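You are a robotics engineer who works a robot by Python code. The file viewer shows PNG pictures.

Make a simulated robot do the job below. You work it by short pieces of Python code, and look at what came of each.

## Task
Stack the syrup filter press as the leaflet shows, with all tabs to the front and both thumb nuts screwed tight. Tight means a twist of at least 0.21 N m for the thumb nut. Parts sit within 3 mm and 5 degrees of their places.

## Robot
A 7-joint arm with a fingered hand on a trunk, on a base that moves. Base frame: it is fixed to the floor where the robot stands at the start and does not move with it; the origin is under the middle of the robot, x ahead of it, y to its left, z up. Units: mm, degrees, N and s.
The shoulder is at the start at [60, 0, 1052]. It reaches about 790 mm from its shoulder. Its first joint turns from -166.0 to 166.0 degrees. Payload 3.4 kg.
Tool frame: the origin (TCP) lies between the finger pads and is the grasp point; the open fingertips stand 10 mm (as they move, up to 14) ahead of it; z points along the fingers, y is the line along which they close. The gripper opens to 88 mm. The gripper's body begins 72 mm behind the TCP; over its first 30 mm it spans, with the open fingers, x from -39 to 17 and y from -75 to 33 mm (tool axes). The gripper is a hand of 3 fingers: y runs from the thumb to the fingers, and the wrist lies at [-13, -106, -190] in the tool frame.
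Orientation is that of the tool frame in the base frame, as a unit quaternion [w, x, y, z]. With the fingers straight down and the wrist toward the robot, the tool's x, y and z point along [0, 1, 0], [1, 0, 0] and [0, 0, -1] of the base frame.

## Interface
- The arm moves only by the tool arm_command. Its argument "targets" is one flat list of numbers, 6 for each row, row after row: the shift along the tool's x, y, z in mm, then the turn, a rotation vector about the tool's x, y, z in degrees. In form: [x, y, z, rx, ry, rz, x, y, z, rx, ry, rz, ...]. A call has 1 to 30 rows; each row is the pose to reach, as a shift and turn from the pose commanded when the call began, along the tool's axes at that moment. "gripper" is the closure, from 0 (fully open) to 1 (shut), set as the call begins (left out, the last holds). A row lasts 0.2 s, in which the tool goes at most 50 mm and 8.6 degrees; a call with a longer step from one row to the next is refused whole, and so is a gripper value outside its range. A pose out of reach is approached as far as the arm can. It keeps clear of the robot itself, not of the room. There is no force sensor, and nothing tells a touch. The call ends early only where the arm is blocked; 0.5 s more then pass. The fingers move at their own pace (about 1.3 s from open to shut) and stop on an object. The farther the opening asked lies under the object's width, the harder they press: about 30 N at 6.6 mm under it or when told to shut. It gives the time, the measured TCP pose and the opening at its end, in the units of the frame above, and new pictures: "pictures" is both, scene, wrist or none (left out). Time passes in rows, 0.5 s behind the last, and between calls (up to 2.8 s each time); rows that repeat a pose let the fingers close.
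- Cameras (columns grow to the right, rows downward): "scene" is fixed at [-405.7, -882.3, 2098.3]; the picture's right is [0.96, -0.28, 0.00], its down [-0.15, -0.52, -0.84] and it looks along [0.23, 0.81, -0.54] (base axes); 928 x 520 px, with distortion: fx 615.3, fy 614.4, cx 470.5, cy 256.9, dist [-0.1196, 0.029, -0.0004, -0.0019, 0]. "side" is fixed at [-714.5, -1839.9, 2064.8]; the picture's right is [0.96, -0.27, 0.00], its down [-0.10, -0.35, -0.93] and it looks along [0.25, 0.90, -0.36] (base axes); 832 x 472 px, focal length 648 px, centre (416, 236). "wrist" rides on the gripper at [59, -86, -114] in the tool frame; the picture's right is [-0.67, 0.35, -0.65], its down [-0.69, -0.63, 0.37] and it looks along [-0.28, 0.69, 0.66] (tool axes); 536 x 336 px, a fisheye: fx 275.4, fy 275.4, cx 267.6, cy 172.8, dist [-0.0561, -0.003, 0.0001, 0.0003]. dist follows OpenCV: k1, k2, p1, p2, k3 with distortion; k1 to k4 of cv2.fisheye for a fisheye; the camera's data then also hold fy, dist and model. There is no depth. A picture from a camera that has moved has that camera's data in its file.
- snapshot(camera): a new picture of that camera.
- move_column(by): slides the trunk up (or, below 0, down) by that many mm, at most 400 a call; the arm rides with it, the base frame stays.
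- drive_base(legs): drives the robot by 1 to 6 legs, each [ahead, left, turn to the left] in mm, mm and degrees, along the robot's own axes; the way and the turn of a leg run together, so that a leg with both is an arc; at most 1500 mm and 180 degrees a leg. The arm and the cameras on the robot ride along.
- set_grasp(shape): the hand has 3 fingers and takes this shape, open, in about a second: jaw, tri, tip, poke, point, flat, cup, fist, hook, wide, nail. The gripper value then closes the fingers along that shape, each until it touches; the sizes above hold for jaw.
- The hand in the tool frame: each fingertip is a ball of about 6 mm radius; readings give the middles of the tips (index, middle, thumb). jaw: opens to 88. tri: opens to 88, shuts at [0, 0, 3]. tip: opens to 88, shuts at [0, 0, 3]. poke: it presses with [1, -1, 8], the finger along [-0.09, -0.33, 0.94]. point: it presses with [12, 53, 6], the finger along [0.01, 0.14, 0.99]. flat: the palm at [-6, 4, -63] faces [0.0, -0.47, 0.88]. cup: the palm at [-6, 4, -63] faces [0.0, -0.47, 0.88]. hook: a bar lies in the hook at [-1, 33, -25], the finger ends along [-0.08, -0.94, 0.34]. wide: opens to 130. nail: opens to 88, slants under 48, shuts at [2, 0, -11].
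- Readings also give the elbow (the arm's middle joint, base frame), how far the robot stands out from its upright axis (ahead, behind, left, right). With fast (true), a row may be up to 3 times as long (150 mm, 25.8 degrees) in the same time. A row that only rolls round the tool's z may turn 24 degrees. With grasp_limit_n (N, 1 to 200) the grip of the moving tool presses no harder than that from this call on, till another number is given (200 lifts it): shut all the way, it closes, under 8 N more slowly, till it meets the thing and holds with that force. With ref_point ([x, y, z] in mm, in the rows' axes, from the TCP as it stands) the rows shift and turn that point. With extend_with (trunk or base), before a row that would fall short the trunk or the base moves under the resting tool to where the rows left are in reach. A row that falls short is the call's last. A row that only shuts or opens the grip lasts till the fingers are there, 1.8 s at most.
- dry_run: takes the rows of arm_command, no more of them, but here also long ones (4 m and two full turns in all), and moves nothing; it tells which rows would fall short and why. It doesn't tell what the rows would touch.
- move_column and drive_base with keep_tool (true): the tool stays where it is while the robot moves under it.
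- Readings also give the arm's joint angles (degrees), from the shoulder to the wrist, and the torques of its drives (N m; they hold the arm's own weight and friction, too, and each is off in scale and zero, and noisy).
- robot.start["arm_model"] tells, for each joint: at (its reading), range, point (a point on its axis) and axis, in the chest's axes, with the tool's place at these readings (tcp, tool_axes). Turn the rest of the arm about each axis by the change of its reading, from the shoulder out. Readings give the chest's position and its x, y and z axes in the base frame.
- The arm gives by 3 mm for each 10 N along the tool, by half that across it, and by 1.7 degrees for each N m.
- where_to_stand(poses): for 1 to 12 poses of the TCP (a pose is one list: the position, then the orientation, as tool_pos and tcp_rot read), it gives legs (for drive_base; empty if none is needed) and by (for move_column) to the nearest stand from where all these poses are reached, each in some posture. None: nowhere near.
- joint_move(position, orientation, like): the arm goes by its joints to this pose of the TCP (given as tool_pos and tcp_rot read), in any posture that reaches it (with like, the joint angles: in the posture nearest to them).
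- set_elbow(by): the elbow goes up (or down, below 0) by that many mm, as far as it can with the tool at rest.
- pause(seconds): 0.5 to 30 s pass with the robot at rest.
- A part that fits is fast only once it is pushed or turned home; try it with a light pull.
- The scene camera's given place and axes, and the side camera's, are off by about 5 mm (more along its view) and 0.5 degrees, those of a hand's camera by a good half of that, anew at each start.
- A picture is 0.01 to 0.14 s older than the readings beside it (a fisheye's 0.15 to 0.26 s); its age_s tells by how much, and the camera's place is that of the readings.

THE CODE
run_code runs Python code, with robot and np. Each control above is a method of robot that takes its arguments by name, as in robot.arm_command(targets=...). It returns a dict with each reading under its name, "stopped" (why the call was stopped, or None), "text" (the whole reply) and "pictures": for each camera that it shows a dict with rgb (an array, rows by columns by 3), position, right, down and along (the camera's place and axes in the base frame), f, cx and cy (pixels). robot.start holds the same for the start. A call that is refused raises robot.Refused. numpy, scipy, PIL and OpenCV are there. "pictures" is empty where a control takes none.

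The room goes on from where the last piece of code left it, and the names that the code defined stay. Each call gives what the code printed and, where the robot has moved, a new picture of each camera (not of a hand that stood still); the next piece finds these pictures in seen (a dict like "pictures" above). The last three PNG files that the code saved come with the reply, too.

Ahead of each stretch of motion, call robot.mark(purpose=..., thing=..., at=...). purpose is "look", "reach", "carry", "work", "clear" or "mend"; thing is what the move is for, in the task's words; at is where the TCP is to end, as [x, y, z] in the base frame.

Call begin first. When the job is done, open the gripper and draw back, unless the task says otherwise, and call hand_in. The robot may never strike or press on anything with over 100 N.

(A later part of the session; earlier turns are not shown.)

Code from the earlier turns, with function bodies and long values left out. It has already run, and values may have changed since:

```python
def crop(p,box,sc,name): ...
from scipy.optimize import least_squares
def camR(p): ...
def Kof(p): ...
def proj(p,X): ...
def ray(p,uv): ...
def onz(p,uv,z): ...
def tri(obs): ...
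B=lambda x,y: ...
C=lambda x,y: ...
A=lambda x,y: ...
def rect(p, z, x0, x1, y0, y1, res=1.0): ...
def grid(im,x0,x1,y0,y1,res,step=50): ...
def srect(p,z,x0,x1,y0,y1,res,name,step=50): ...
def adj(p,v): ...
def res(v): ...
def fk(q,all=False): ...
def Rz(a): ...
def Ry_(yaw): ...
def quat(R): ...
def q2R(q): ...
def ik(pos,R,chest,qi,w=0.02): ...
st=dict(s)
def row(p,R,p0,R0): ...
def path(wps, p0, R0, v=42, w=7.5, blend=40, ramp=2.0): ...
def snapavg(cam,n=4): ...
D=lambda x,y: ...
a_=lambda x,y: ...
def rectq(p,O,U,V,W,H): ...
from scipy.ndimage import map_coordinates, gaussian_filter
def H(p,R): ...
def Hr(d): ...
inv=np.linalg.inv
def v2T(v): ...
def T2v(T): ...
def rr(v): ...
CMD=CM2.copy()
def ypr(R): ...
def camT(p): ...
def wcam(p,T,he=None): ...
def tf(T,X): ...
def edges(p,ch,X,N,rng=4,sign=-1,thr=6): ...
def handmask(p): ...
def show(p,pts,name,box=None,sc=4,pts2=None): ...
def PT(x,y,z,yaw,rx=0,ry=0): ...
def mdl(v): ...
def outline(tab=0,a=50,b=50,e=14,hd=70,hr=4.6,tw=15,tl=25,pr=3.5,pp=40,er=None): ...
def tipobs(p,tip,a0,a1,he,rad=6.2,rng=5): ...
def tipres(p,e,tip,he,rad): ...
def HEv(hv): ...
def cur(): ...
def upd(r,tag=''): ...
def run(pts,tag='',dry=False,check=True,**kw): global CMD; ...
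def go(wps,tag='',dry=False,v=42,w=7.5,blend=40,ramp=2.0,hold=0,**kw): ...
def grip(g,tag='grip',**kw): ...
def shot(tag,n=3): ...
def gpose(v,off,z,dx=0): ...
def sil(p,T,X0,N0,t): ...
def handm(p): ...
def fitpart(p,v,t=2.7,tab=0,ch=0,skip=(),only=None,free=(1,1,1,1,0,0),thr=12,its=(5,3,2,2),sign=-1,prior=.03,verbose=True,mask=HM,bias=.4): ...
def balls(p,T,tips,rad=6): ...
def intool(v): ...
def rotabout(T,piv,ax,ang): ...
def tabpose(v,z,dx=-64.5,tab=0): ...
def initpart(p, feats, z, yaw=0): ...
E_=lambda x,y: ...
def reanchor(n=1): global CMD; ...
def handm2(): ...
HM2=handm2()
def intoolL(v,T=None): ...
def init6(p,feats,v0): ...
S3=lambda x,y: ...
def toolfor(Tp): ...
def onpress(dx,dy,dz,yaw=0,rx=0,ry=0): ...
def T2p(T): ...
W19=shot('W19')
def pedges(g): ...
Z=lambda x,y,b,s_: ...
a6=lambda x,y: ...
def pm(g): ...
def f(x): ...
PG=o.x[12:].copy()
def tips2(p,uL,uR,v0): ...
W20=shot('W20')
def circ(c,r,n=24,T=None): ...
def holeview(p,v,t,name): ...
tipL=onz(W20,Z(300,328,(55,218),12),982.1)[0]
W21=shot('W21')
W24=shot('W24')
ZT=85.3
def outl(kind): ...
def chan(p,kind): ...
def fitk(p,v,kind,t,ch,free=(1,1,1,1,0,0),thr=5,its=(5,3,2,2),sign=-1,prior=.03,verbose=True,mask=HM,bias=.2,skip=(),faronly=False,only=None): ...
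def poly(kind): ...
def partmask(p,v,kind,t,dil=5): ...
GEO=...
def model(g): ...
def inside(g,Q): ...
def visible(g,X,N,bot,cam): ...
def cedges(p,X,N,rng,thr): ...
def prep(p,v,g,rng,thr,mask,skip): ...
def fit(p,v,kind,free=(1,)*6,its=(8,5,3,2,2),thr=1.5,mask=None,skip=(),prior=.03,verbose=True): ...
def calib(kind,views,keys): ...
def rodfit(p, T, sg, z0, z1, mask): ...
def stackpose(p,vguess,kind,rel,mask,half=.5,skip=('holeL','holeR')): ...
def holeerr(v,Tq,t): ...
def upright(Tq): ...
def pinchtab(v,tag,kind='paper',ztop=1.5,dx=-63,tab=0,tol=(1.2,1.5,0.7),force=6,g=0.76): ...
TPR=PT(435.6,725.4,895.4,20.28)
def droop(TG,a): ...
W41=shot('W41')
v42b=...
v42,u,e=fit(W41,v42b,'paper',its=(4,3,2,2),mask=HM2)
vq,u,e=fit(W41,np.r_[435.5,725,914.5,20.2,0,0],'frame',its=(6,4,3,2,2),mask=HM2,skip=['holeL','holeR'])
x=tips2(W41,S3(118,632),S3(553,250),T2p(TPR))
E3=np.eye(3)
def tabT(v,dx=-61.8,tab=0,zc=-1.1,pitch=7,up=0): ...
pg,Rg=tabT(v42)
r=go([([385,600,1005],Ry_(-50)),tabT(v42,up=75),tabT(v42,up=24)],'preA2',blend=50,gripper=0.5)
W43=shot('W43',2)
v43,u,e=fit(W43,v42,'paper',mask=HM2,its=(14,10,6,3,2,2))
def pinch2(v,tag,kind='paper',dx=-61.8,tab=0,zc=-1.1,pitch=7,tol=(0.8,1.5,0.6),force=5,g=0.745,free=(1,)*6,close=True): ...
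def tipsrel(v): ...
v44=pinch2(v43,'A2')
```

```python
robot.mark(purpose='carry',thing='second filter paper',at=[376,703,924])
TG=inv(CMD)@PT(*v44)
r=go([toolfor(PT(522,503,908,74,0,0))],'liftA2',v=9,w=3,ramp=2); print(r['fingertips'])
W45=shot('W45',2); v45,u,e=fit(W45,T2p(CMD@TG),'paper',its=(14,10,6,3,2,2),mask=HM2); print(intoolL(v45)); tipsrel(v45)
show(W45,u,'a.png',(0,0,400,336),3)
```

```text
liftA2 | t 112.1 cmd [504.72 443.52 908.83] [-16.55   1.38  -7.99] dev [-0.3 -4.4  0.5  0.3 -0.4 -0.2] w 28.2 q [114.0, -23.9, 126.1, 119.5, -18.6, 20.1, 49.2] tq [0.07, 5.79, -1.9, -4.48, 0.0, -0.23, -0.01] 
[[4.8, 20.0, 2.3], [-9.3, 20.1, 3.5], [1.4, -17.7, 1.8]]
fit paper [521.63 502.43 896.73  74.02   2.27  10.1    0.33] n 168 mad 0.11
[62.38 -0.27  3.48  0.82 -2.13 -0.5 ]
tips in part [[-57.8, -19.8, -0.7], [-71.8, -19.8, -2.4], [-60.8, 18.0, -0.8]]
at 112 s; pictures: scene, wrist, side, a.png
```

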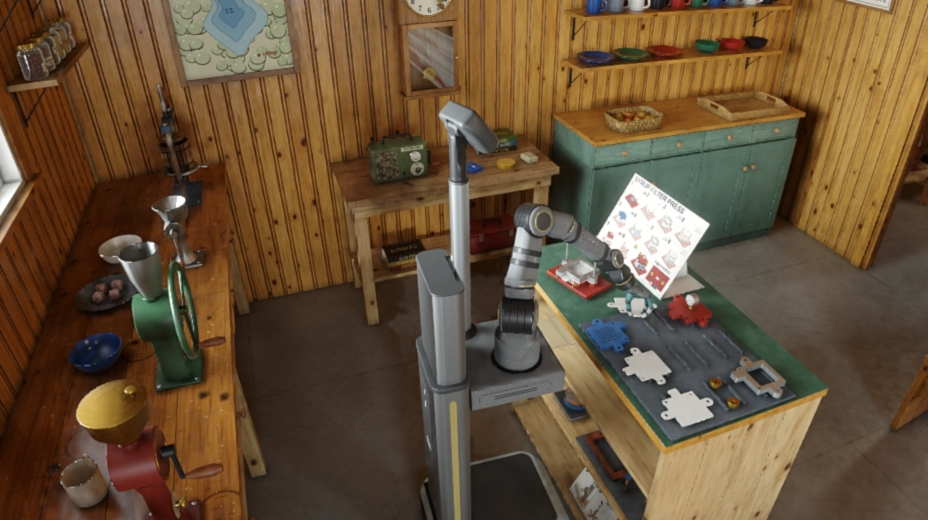

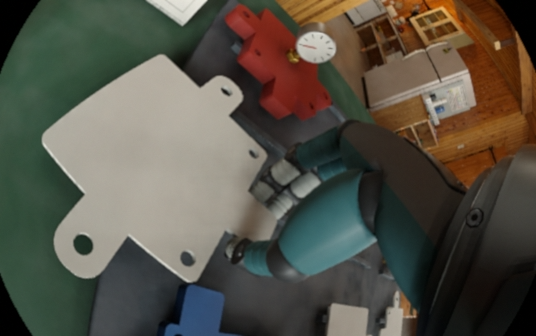

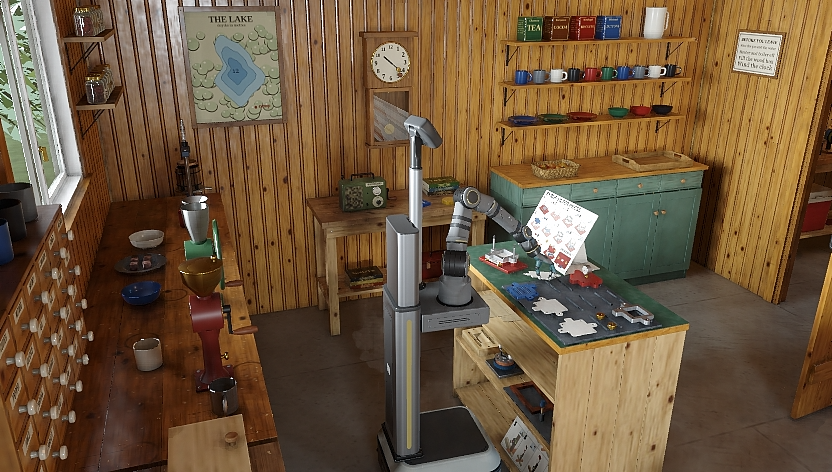

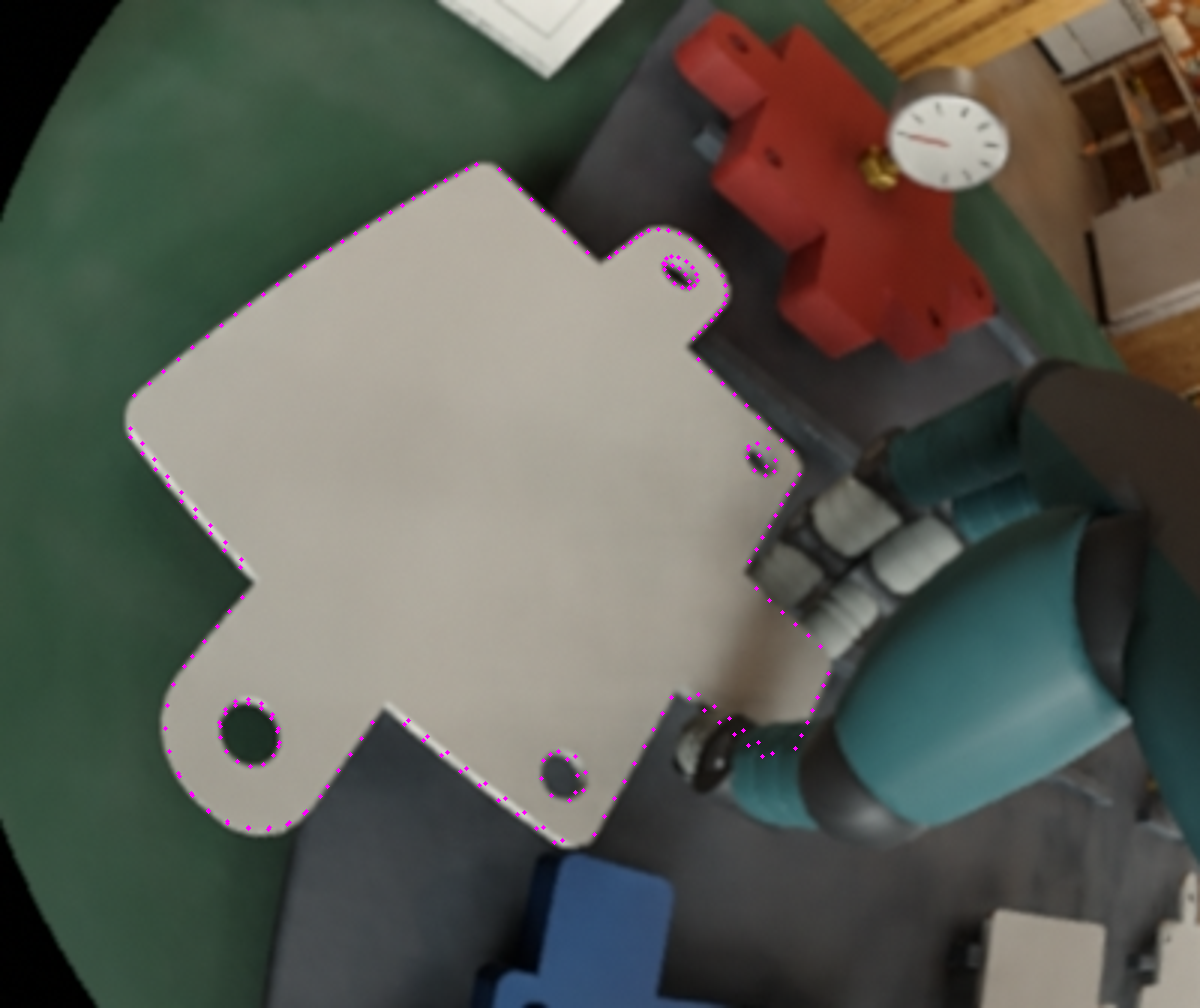

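```python
r=run([cur()]*2,'squeeze',check=False,grasp_limit_n=8); print(r['fingertips'])
W46=shot('W46',2); v46,u,e=fit(W46,v45,'paper',its=(14,10,6,3,2,2),mask=HM2); print(intoolL(v46)); tipsrel(v46)
show(W46,u,'a.png',(0,0,400,336),3)
```

```text
squeeze | t 112.6 cmd [504.72 443.52 908.83] [-16.55   1.38  -7.99] dev [-0.3 -4.6  0.5  0.2 -0.4 -0.2] w 27.5 q [114.1, -23.8, 126.1, 119.6, -18.6, 20.0, 49.1] tq [-0.14, 5.54, -2.28, -4.68, -0.11, -0.2, 0.03] 
[[5.3, 18.5, 3.3], [-8.6, 20.7, 2.4], [1.4, -17.7, 1.8]]
fit paper [521.2  502.69 897.27  74.39   2.28   9.61   0.33] n 170 mad 0.12
[62.44 -0.77  2.93  0.77 -1.66 -0.87]
tips in part [[-57.4, -18.4, -1.8], [-71.3, -20.4, -1.2], [-60.8, 17.9, -0.9]]
at 113 s; pictures: scene, wrist, side, a.png
```

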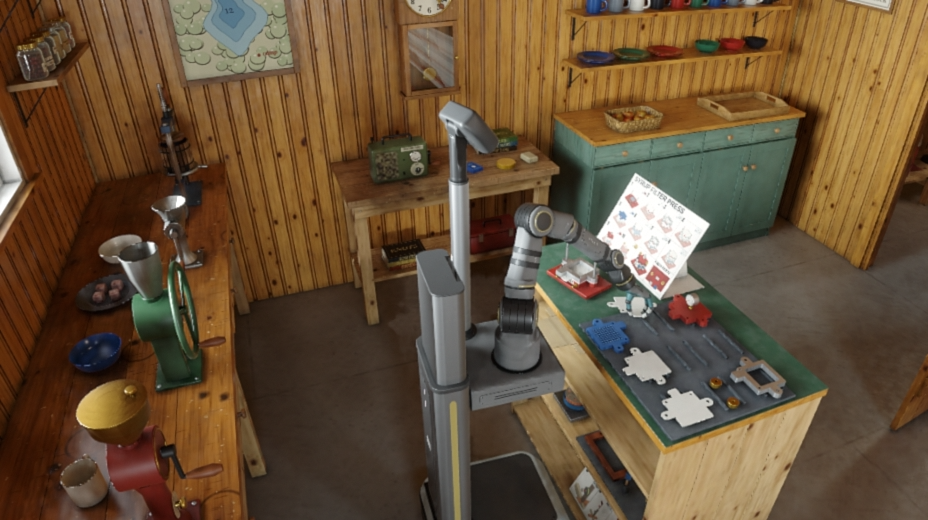

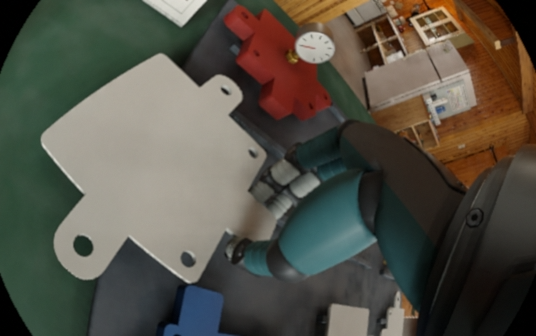

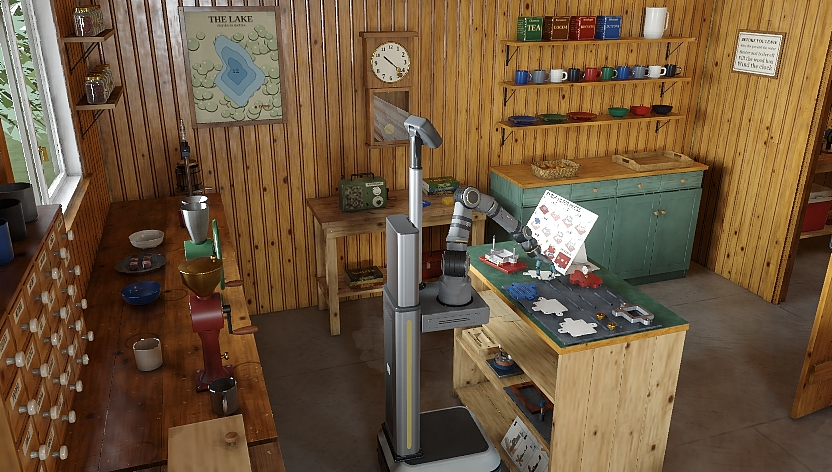

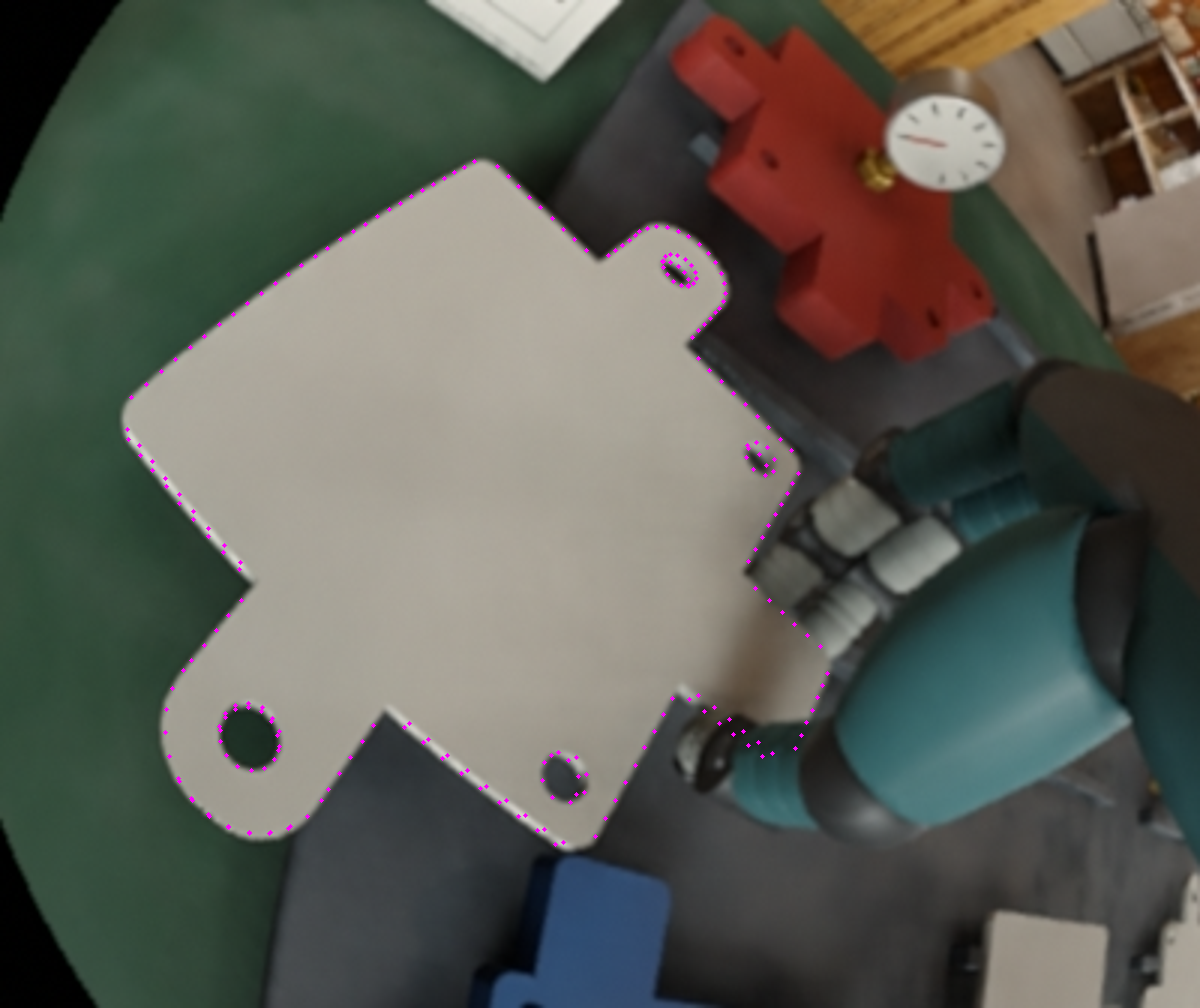

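```python
TG=inv(CMD)@PT(*v46)
r=go([toolfor(PT(505,520,965,45,0,0)),toolfor(PT(470,580,1008,25,0,-1))],'riseA2',v=22,w=6,blend=50,ramp=3); print(r['fingertips'])
W47=shot('W47',2); v47,u,e=fit(W47,T2p(CMD@TG),'paper',its=(14,10,6,3,2,2),mask=HM2); print(intoolL(v47)); tipsrel(v47)
show(W47,u,'a.png',(0,0,400,336),3)
```

```text
riseA2 | t 115.6 cmd [ 413.26  553.77 1008.04] [-65.9   -0.74   2.66] dev [-2.9 -1.8  1.2  0.  -0.5 -0.3] w 24.9 q [73.3, -27.9, 104.8, 105.7, -11.6, 70.4, 104.0] tq [0.01, 4.6, -3.14, -5.03, -0.43, 0.12, 0.06] 
[[5.0, 18.7, 3.5], [-9.3, 18.9, 1.9], [1.4, -17.7, 1.8]]
fit paper [ 470.64  579.15 1002.99   23.81    0.31    2.97    0.36] n 166 mad 0.09
[62.44  0.2   7.96  1.05 -5.64  0.3 ]
tips in part [[-57.5, -18.8, -0.9], [-71.9, -19.0, -0.7], [-61.4, 17.6, -0.2]]
at 116 s; pictures: scene, wrist, side, a.png
```

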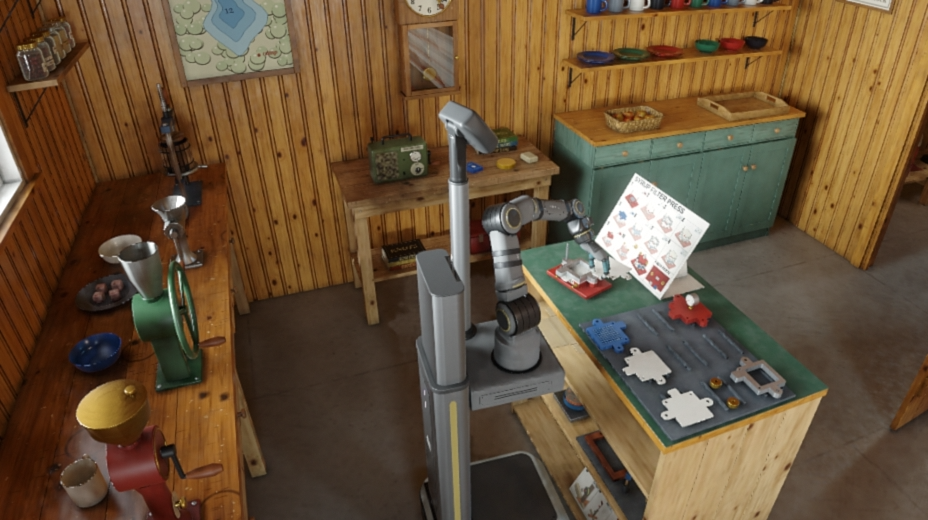

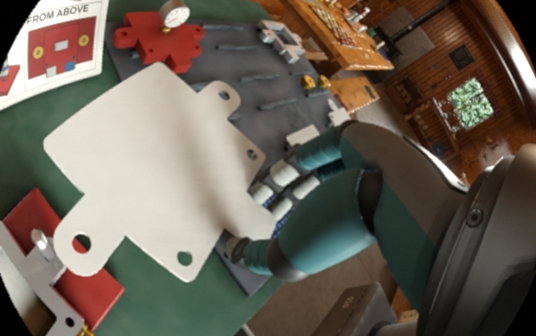

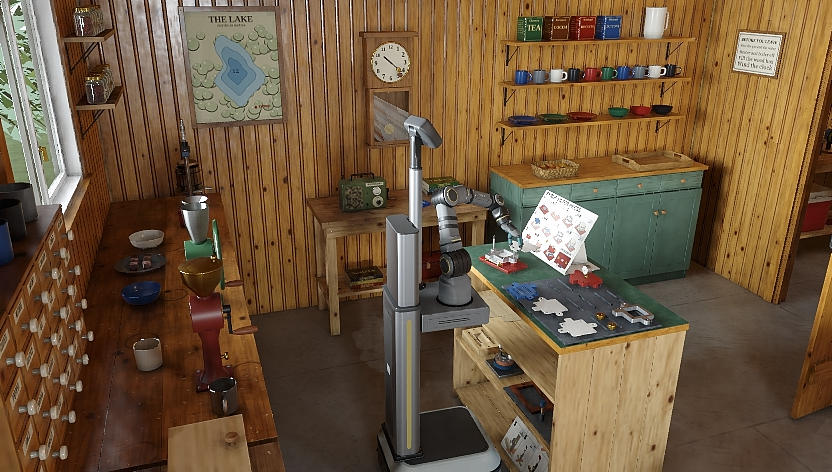

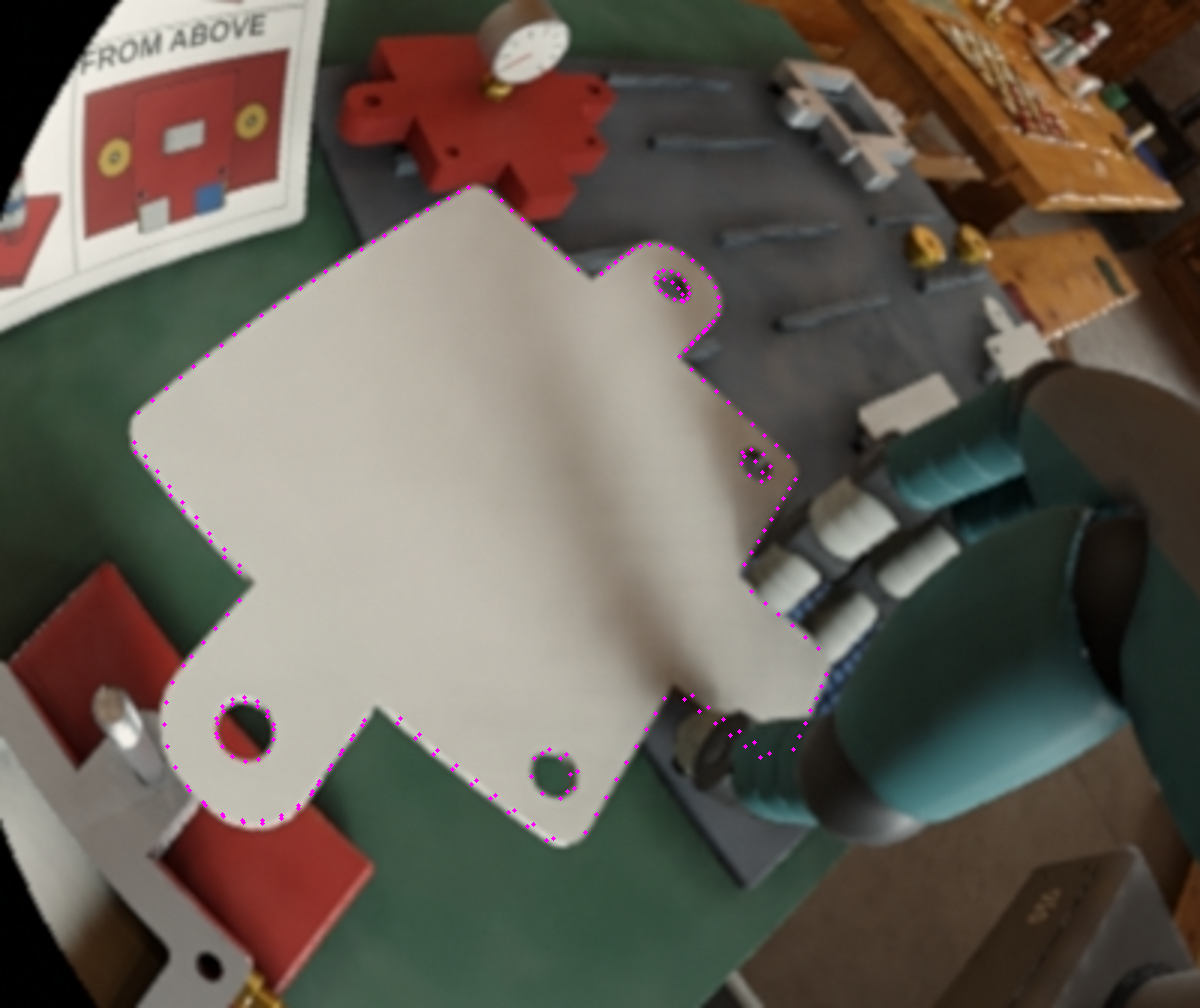

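```python
TPR=PT(435.2,727.5,980.6-ZT,20.2); TG=droop(inv(CMD)@PT(*v47),1.5)
r=go([toolfor(onpress(0,-25,ZT+18)),toolfor(onpress(0,0,ZT+10))],'align',v=24,w=4,blend=25,ramp=3); print(r['fingertips'])
W48=shot('W48'); v48,u,e=fit(W48,T2p(CMD@TG),'paper',its=(10,6,3,2,2),mask=HM2); print(intoolL(v48)); tipsrel(v48)
mk=partmask(W48,v48,'paper',3)|HM2
vq2,u2,e2=fit(W48,vq*np.array([1,1,1,1,0,0]),'frame',its=(6,4,3,2,2),mask=mk,skip=['holeL','holeR'],free=(1,1,1,1,0,0)); print(vq2-vq)
def holeview(p,v,name,T=None):
    T=TPR if T is None else T
    c=proj(p,tf(PT(*v),[0,68.05,0]))[0]; h=24; b=(int(c[0]-h),int(c[1]-h),int(c[0]-h)+2*h,int(c[1]-h)+2*h)
    show(p,proj(p,circ([0,68.05,ZT],2.75,12,T)),name,b,12,proj(p,circ([0,68.05,0],4.65,16,PT(*v)))); print('box',b,'pred tip px in crop',(proj(p,tf(T,[0,68.05,ZT]))[0]-b[:2]+.5)*12-.5); return b
show(W48,u,'a.png',(0,0,400,336),3,e2); b=holeview(W48,v48,'b.png')
```

```text
align | t 118.1 cmd [376.12 705.73 992.39] [-69.58  -1.07   7.13] dev [-1.   0.3  1.2  0.2 -0.3 -0.3] w 24.8 q [80.4, -47.1, 119.1, 77.8, 2.8, 86.3, 116.3] tq [-0.09, 8.29, -4.48, -4.44, -0.46, 0.11, 0.04] 
[[5.0, 18.7, 3.5], [-9.3, 18.9, 1.9], [1.4, -17.7, 1.8]]
fit paper [435.26 727.51 991.67  20.15   0.07  -0.73   0.32] n 162 mad 0.11
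[62.45  0.2   8.55  1.12 -6.41  0.34]
tips in part [[-57.6, -18.8, -1.0], [-72.0, -19.1, -1.0], [-61.5, 17.6, -0.5]]
fit frame [433.34 721.87 911.26  14.02  -0.     0.     0.22] n 45 mad 0.68
[-1.34 -6.61 -2.32 -5.71  0.1  -0.46]
box (56, 218, 104, 266) pred tip px in crop [318.75 370.94]
at 118 s; pictures: scene, wrist, side, a.png, b.png
```

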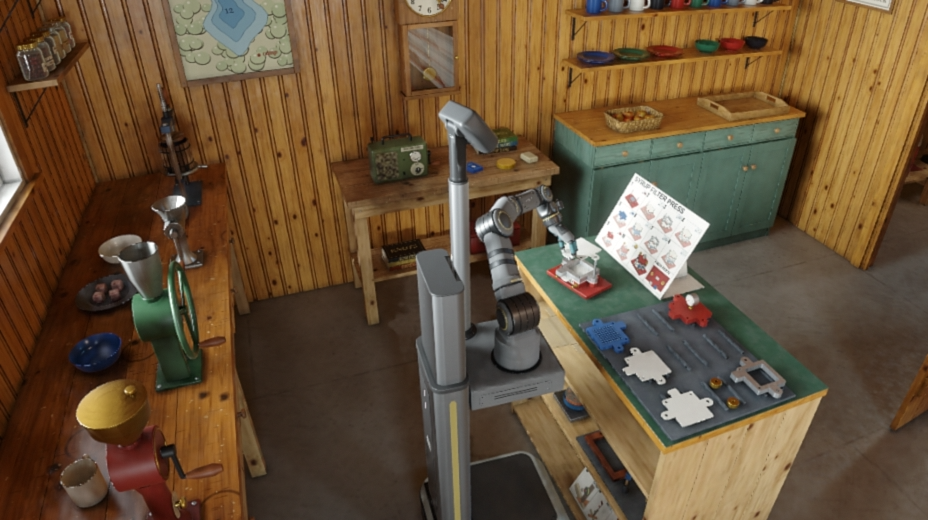

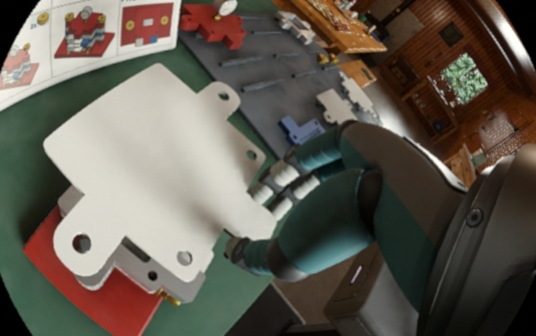

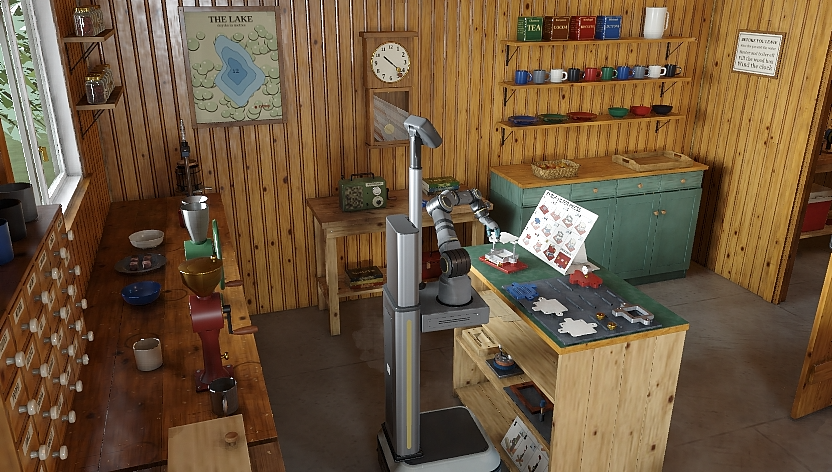

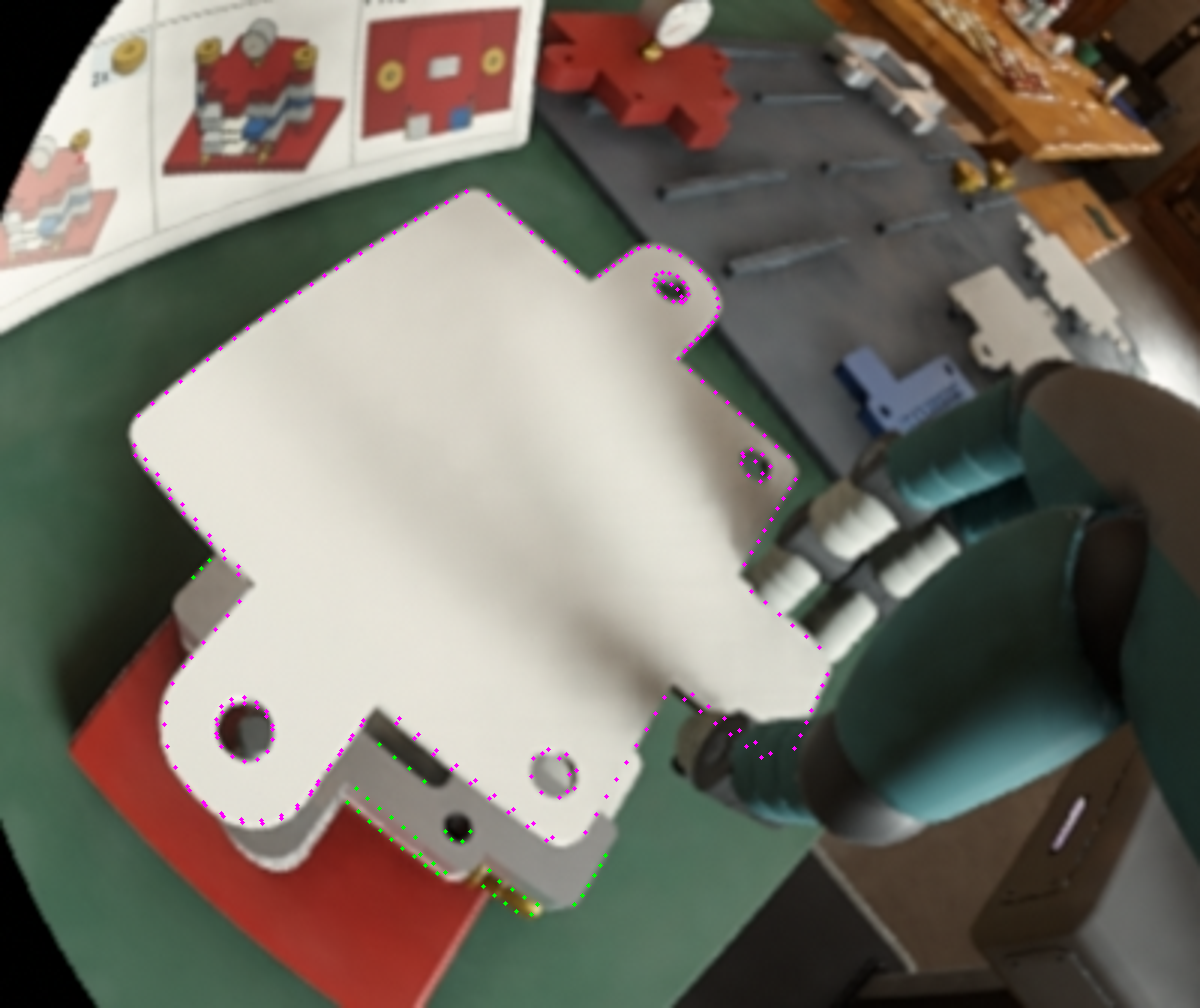

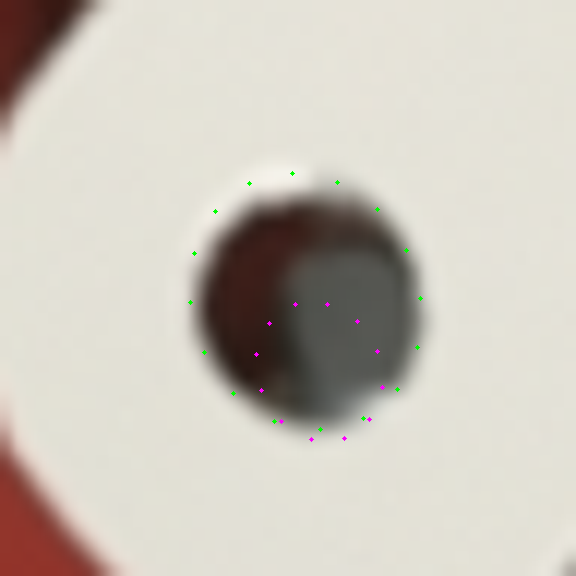

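```python
PL=dict(xb=62.1,xf=-61.7,yb=98.8,zb=-24.0)
def plate(g):
    P=[];N=[]
    for t in np.linspace(-56,56,30): P+=[(t,g['yb'],g['zb']),(t,-g['yb'],g['zb'])];N+=[(0,1,0),(0,-1,0)]
    for t in np.r_[np.linspace(54,94,14),-np.linspace(54,94,14)]: P+=[(g['xb'],t,g['zb']),(g['xf'],t,g['zb'])];N+=[(1,0,0),(-1,0,0)]
    return np.array(P,float),np.array(N,float)
def plateobs(p,T,g,rng):
    X,N=plate(g); Xw=tf(T,X); Nw=N@T[:3,:3].T; c=chan(p,'RG'); e,n,ok=edges(p,c,Xw,Nw,rng=rng,thr=12)
    ok&=((p['position']-Xw)*Nw).sum(1)<0
    a=map_coordinates(c,[(e-3*n)[:,1],(e-3*n)[:,0]],order=1); b=map_coordinates(c,[(e+3*n)[:,1],(e+3*n)[:,0]],order=1); Y=chan(p,'Y'); yb_=map_coordinates(Y,[(e+3*n)[:,1],(e+3*n)[:,0]],order=1)
    ok&=(a>45)&(b<0)&(yb_<130); return e,n,ok
def fitplate(p,T,zprior=1.0,verbose=True):
    v=T2p(T)[:4]; v0=v.copy()
    for rng in(8,5,3,2):
        e,n,ok=plateobs(p,PT(*v),PL,rng); X,N=plate(PL)
        o=least_squares(lambda x:np.r_[((proj(p,tf(PT(*x),X))-e)*n).sum(1)[ok],(x[2]-v0[2])*zprior,(x-v0)*.02],v,loss='cauchy',f_scale=.4); v=o.x
    if verbose: print('plate',v,'n',ok.sum(),'mad',np.median(abs(o.fun[:ok.sum()])).round(2))
    return PT(*v)
cal=[(W41,PT(435.09,728.09,980.56-ZT,20.10)),(W24,PT(435.16,725.1,980.72-ZT,20.28)),(W19,PT(436.21,725.87,982.55-ZT,20.28)),(W21,PT(435.57,725.97,980.65-ZT,20.34))]
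for rng in(5,3,2):
    ob=[plateobs(p,T,PL,rng) for p,T in cal]
    o=least_squares(lambda x:np.concatenate([((proj(p,tf(T,plate(dict(zip(PL,x)))[0]))-e)*n).sum(1)[ok] for (p,T),(e,n,ok) in zip(cal,ob)]),list(PL.values()),loss='cauchy',f_scale=.4); PL=dict(zip(PL,o.x))
print(PL,np.median(abs(o.fun)))
for p,T in cal: print(T2p(T)[:4]); fitplate(p,T)
print('W20',T2p(fitplate(W20,PT(436,726,896,20.3))), 'tip', tipL)
Tq=fitplate(W48,TPR); holeerr(v48,Tq,3); b=holeview(W48,v48,'b.png',Tq)
```

```text
{'xb': np.float64(61.51502136583019), 'xf': np.float64(-63.290941513119996), 'yb': np.float64(100.26678703743345), 'zb': np.float64(-21.634532797643764)} 0.19289336508669974
[435.09 728.09 895.26  20.1 ]
plate [434.9  728.19 894.87  20.06] n 84 mad 0.05
[435.16 725.1  895.42  20.28]
plate [435.18 725.16 895.61  20.45] n 55 mad 0.1
[436.21 725.87 897.25  20.28]
plate [436.41 725.63 897.25  20.21] n 41 mad 0.03
[435.57 725.97 895.35  20.34]
plate [435.59 726.06 895.25  20.26] n 31 mad 0.04
plate [437.62 726.44 895.65  20.37] n 34 mad 0.04
W20 [437.62 726.44 895.65  20.37   0.     0.  ] tip [413.12 789.98 982.1 ]
plate [436.28 724.75 893.46  20.15] n 38 mad 0.05
hole-tip [[0.03 2.95 9.99]
 [0.04 2.95 9.82]] rel [-0.01  2.94 98.21  0.    0.07 -0.73]
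box (56, 218, 104, 266) pred tip px in crop [358.93 325.55]
at 118 s; pictures: b.png
```

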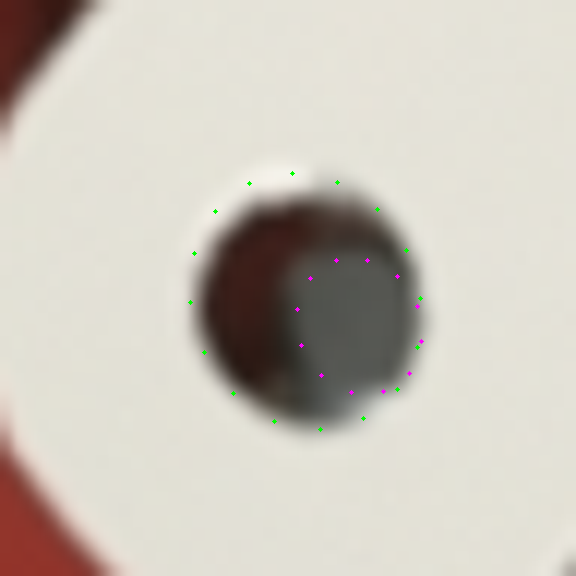

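```python
def lookL(tag,kind,vpred,show_=True,its=(10,6,3,2,2)):
    global TG,TPR
    W=shot(tag); v,u,e=fit(W,vpred,kind,its=its,mask=HM2); print('intool',intoolL(v)); tipsrel(v)
    Tq=fitplate(W,TPR); h=holeerr(v,Tq,GEO[kind]['t'])
    TG=inv(CMD)@PT(*v); TPR=Tq
    if show_: show(W,u,'a.png',(0,0,400,336),3); holeview(W,v,'b.png')
    return W,v,h
TPR=Tq.copy(); TPR[2,3]=894.5; TG=inv(CMD)@PT(*v48)
r=go([toolfor(onpress(0,0,ZT+6.5,0,0,0.5))],'align',v=4,w=1,ramp=1)
W49,v49,h=lookL('W49','paper',T2p(CMD@TG))
```

```text
align | t 119.0 cmd [377.16 702.98 988.38] [-69.56  -1.14   5.9 ] dev [-0.6 -2.2  0.8  0.  -0.4 -0.2] w 24.8 q [81.1, -47.5, 119.4, 78.1, 3.0, 86.3, 115.4] tq [0.19, 8.36, -4.38, -4.33, -0.46, 0.14, -0.01] 
fit paper [436.29 724.77 986.15  20.14   0.02   0.63   0.33] n 162 mad 0.11
intool [62.45  0.19  8.7   1.14 -6.54  0.35]
tips in part [[-57.6, -18.8, -1.0], [-72.0, -19.1, -1.0], [-61.5, 17.6, -0.5]]
plate [435.86 724.32 893.54  20.13] n 36 mad 0.04
hole-tip [[0.52 0.27 4.33]
 [0.53 0.27 4.29]] rel [ 0.56  0.27 92.61  0.    0.02  0.63]
box (56, 218, 104, 266) pred tip px in crop [323.4  349.41]
at 119 s; pictures: scene, wrist, side, a.png, b.png
```

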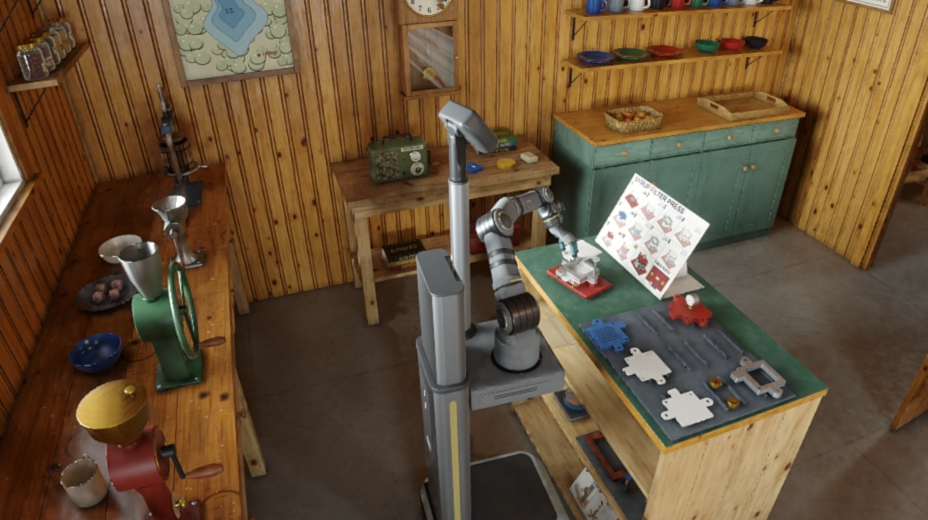

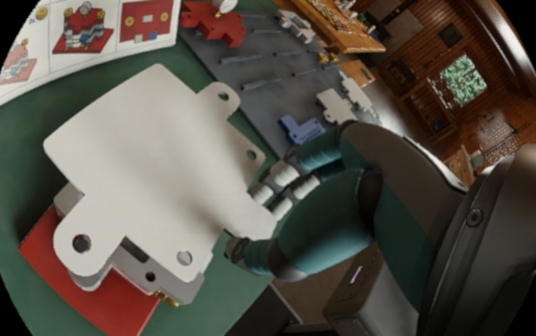

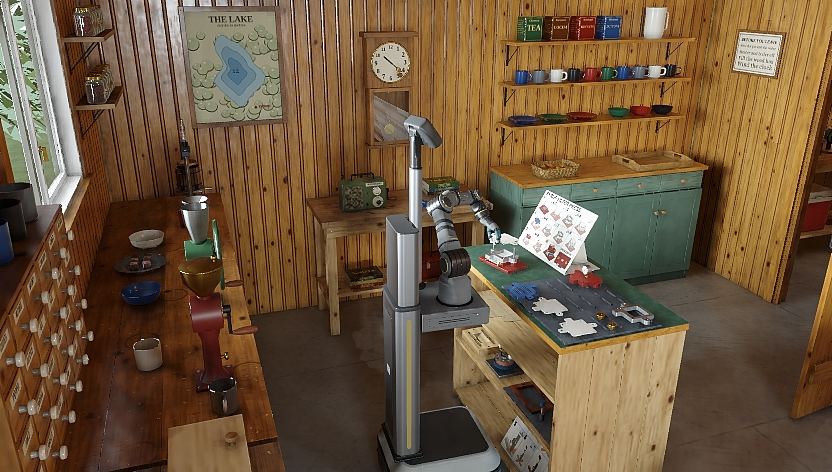

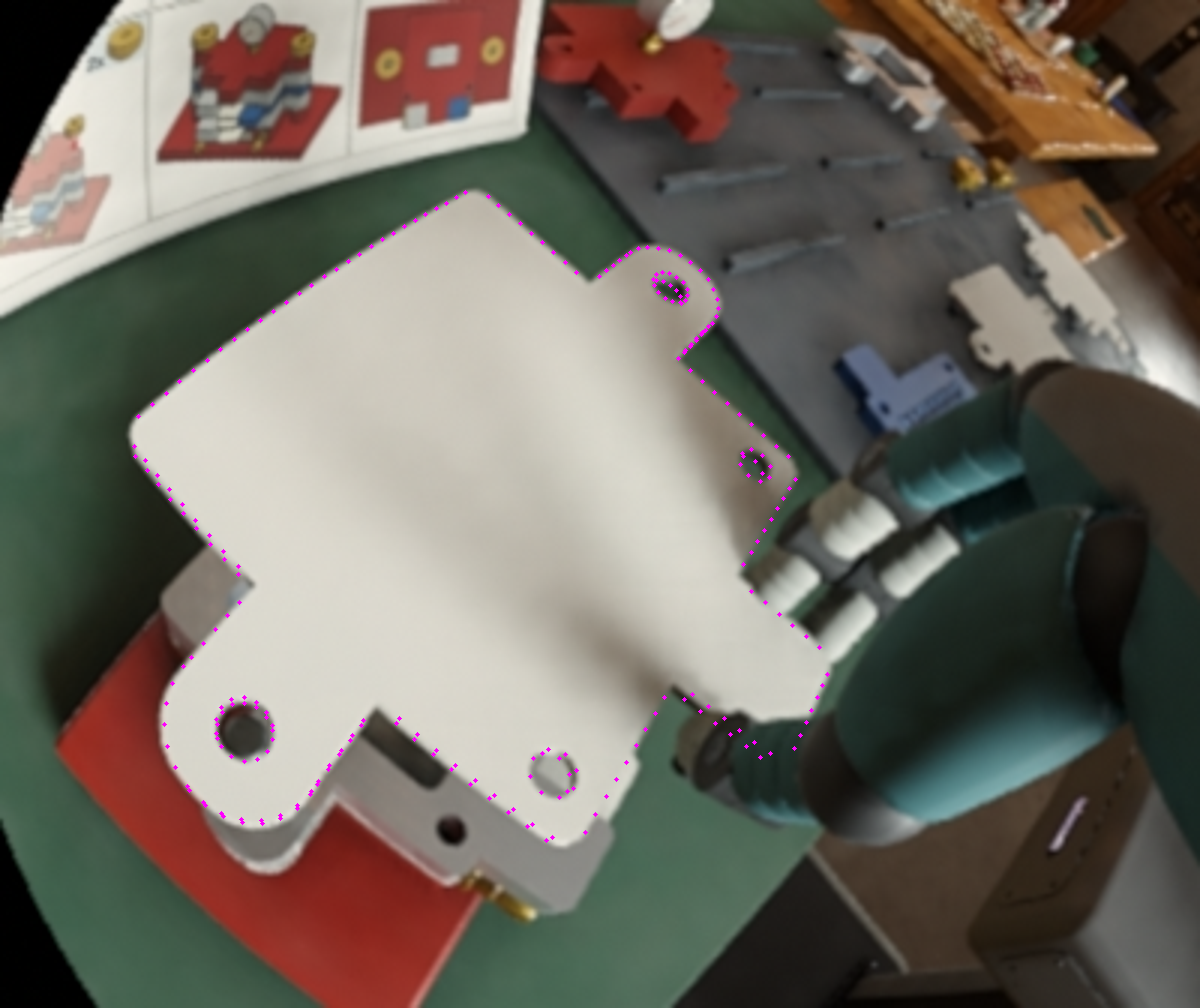

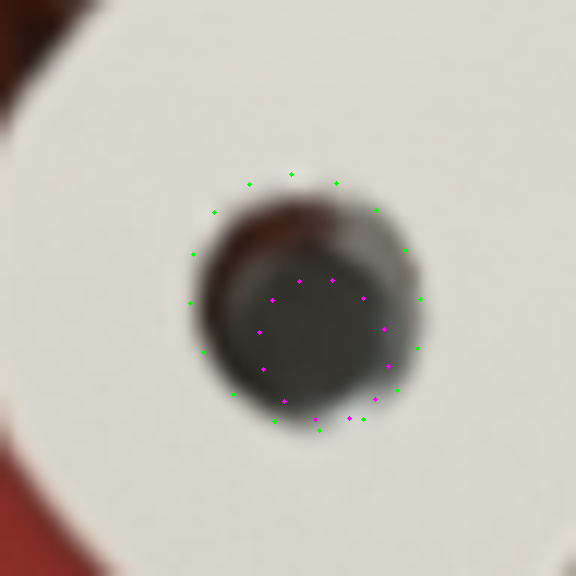

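```python
TPR[2,3]=894.3
r=go([toolfor(onpress(0.2,0,ZT-10,0,0,1))],'insert',v=5,ramp=1.5)
W50,v50,h=lookL('W50','paper',T2p(CMD@TG))
ok=np.all(np.abs(h[:,:2])<1.3) and np.all(h[:,2]<-8) and abs(v50[4])<2
print(ok)
if ok:
    TPR[2,3]=894.5
    r=go([toolfor(onpress(-0.4,0,26,0,0,3))],'lower',v=13,w=2,ramp=2)
    W51,v51,h=lookL('W51','paper',T2p(CMD@TG),its=(14,10,6,3,2,2))
```

```text
insert | t 120.4 cmd [376.93 702.61 972.23] [-69.56  -1.15   5.53] dev [-1.7 -2.2  0.2  0.1 -0.2 -0.2] w 24.8 q [81.2, -48.7, 120.0, 79.4, 4.2, 84.5, 115.7] tq [0.06, 8.3, -4.84, -3.75, -0.56, 0.03, 0.04] 
fit paper [435.91 724.61 969.45  20.19  -0.04   1.27   0.16] n 161 mad 0.15
intool [62.38 -0.07  8.84  1.1  -6.8   0.3 ]
tips in part [[-57.5, -19.0, -1.1], [-71.9, -19.3, -1.2], [-61.5, 17.4, -0.6]]
plate [436.83 724.96 894.3   20.18] n 34 mad 0.02
hole-tip [[ -1.07  -0.01 -13.2 ]
 [ -1.04  -0.01 -13.1 ]] rel [-0.99 -0.01 75.15  0.01 -0.04  1.27]
box (56, 219, 104, 267) pred tip px in crop [274.92 209.61]
True
lower | t 122.1 cmd [377.58 702.87 925.18] [-69.53  -1.11   3.8 ] dev [ 0.6 -2.7  1.5  0.2 -0.5 -0.3] w 24.5 q [83.2, -53.6, 122.4, 80.4, 7.8, 80.7, 115.9] tq [0.14, 8.84, -5.15, -3.88, -0.55, -0.11, 0.06] 
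fit paper [435.8  724.99 925.9   20.33  -0.63  -1.7    0.09] n 157 mad 0.1
intool [62.18 -0.36  3.4   0.46 -2.1   0.17]
tips in part [[-56.6, -18.8, -2.0], [-71.4, -19.5, -1.0], [-60.8, 17.2, -0.8]]
plate [435.42 724.92 893.34  20.23] n 29 mad 0.03
hole-tip [[  0.36  -0.1  -56.49]
 [  0.58  -0.1  -54.98]] rel [ 0.38 -0.07 32.56  0.1  -0.63 -1.7 ]
box (57, 219, 105, 267) pred tip px in crop [ 334.7  -242.82]
at 122 s; pictures: scene, wrist, side, a.png, b.png
```

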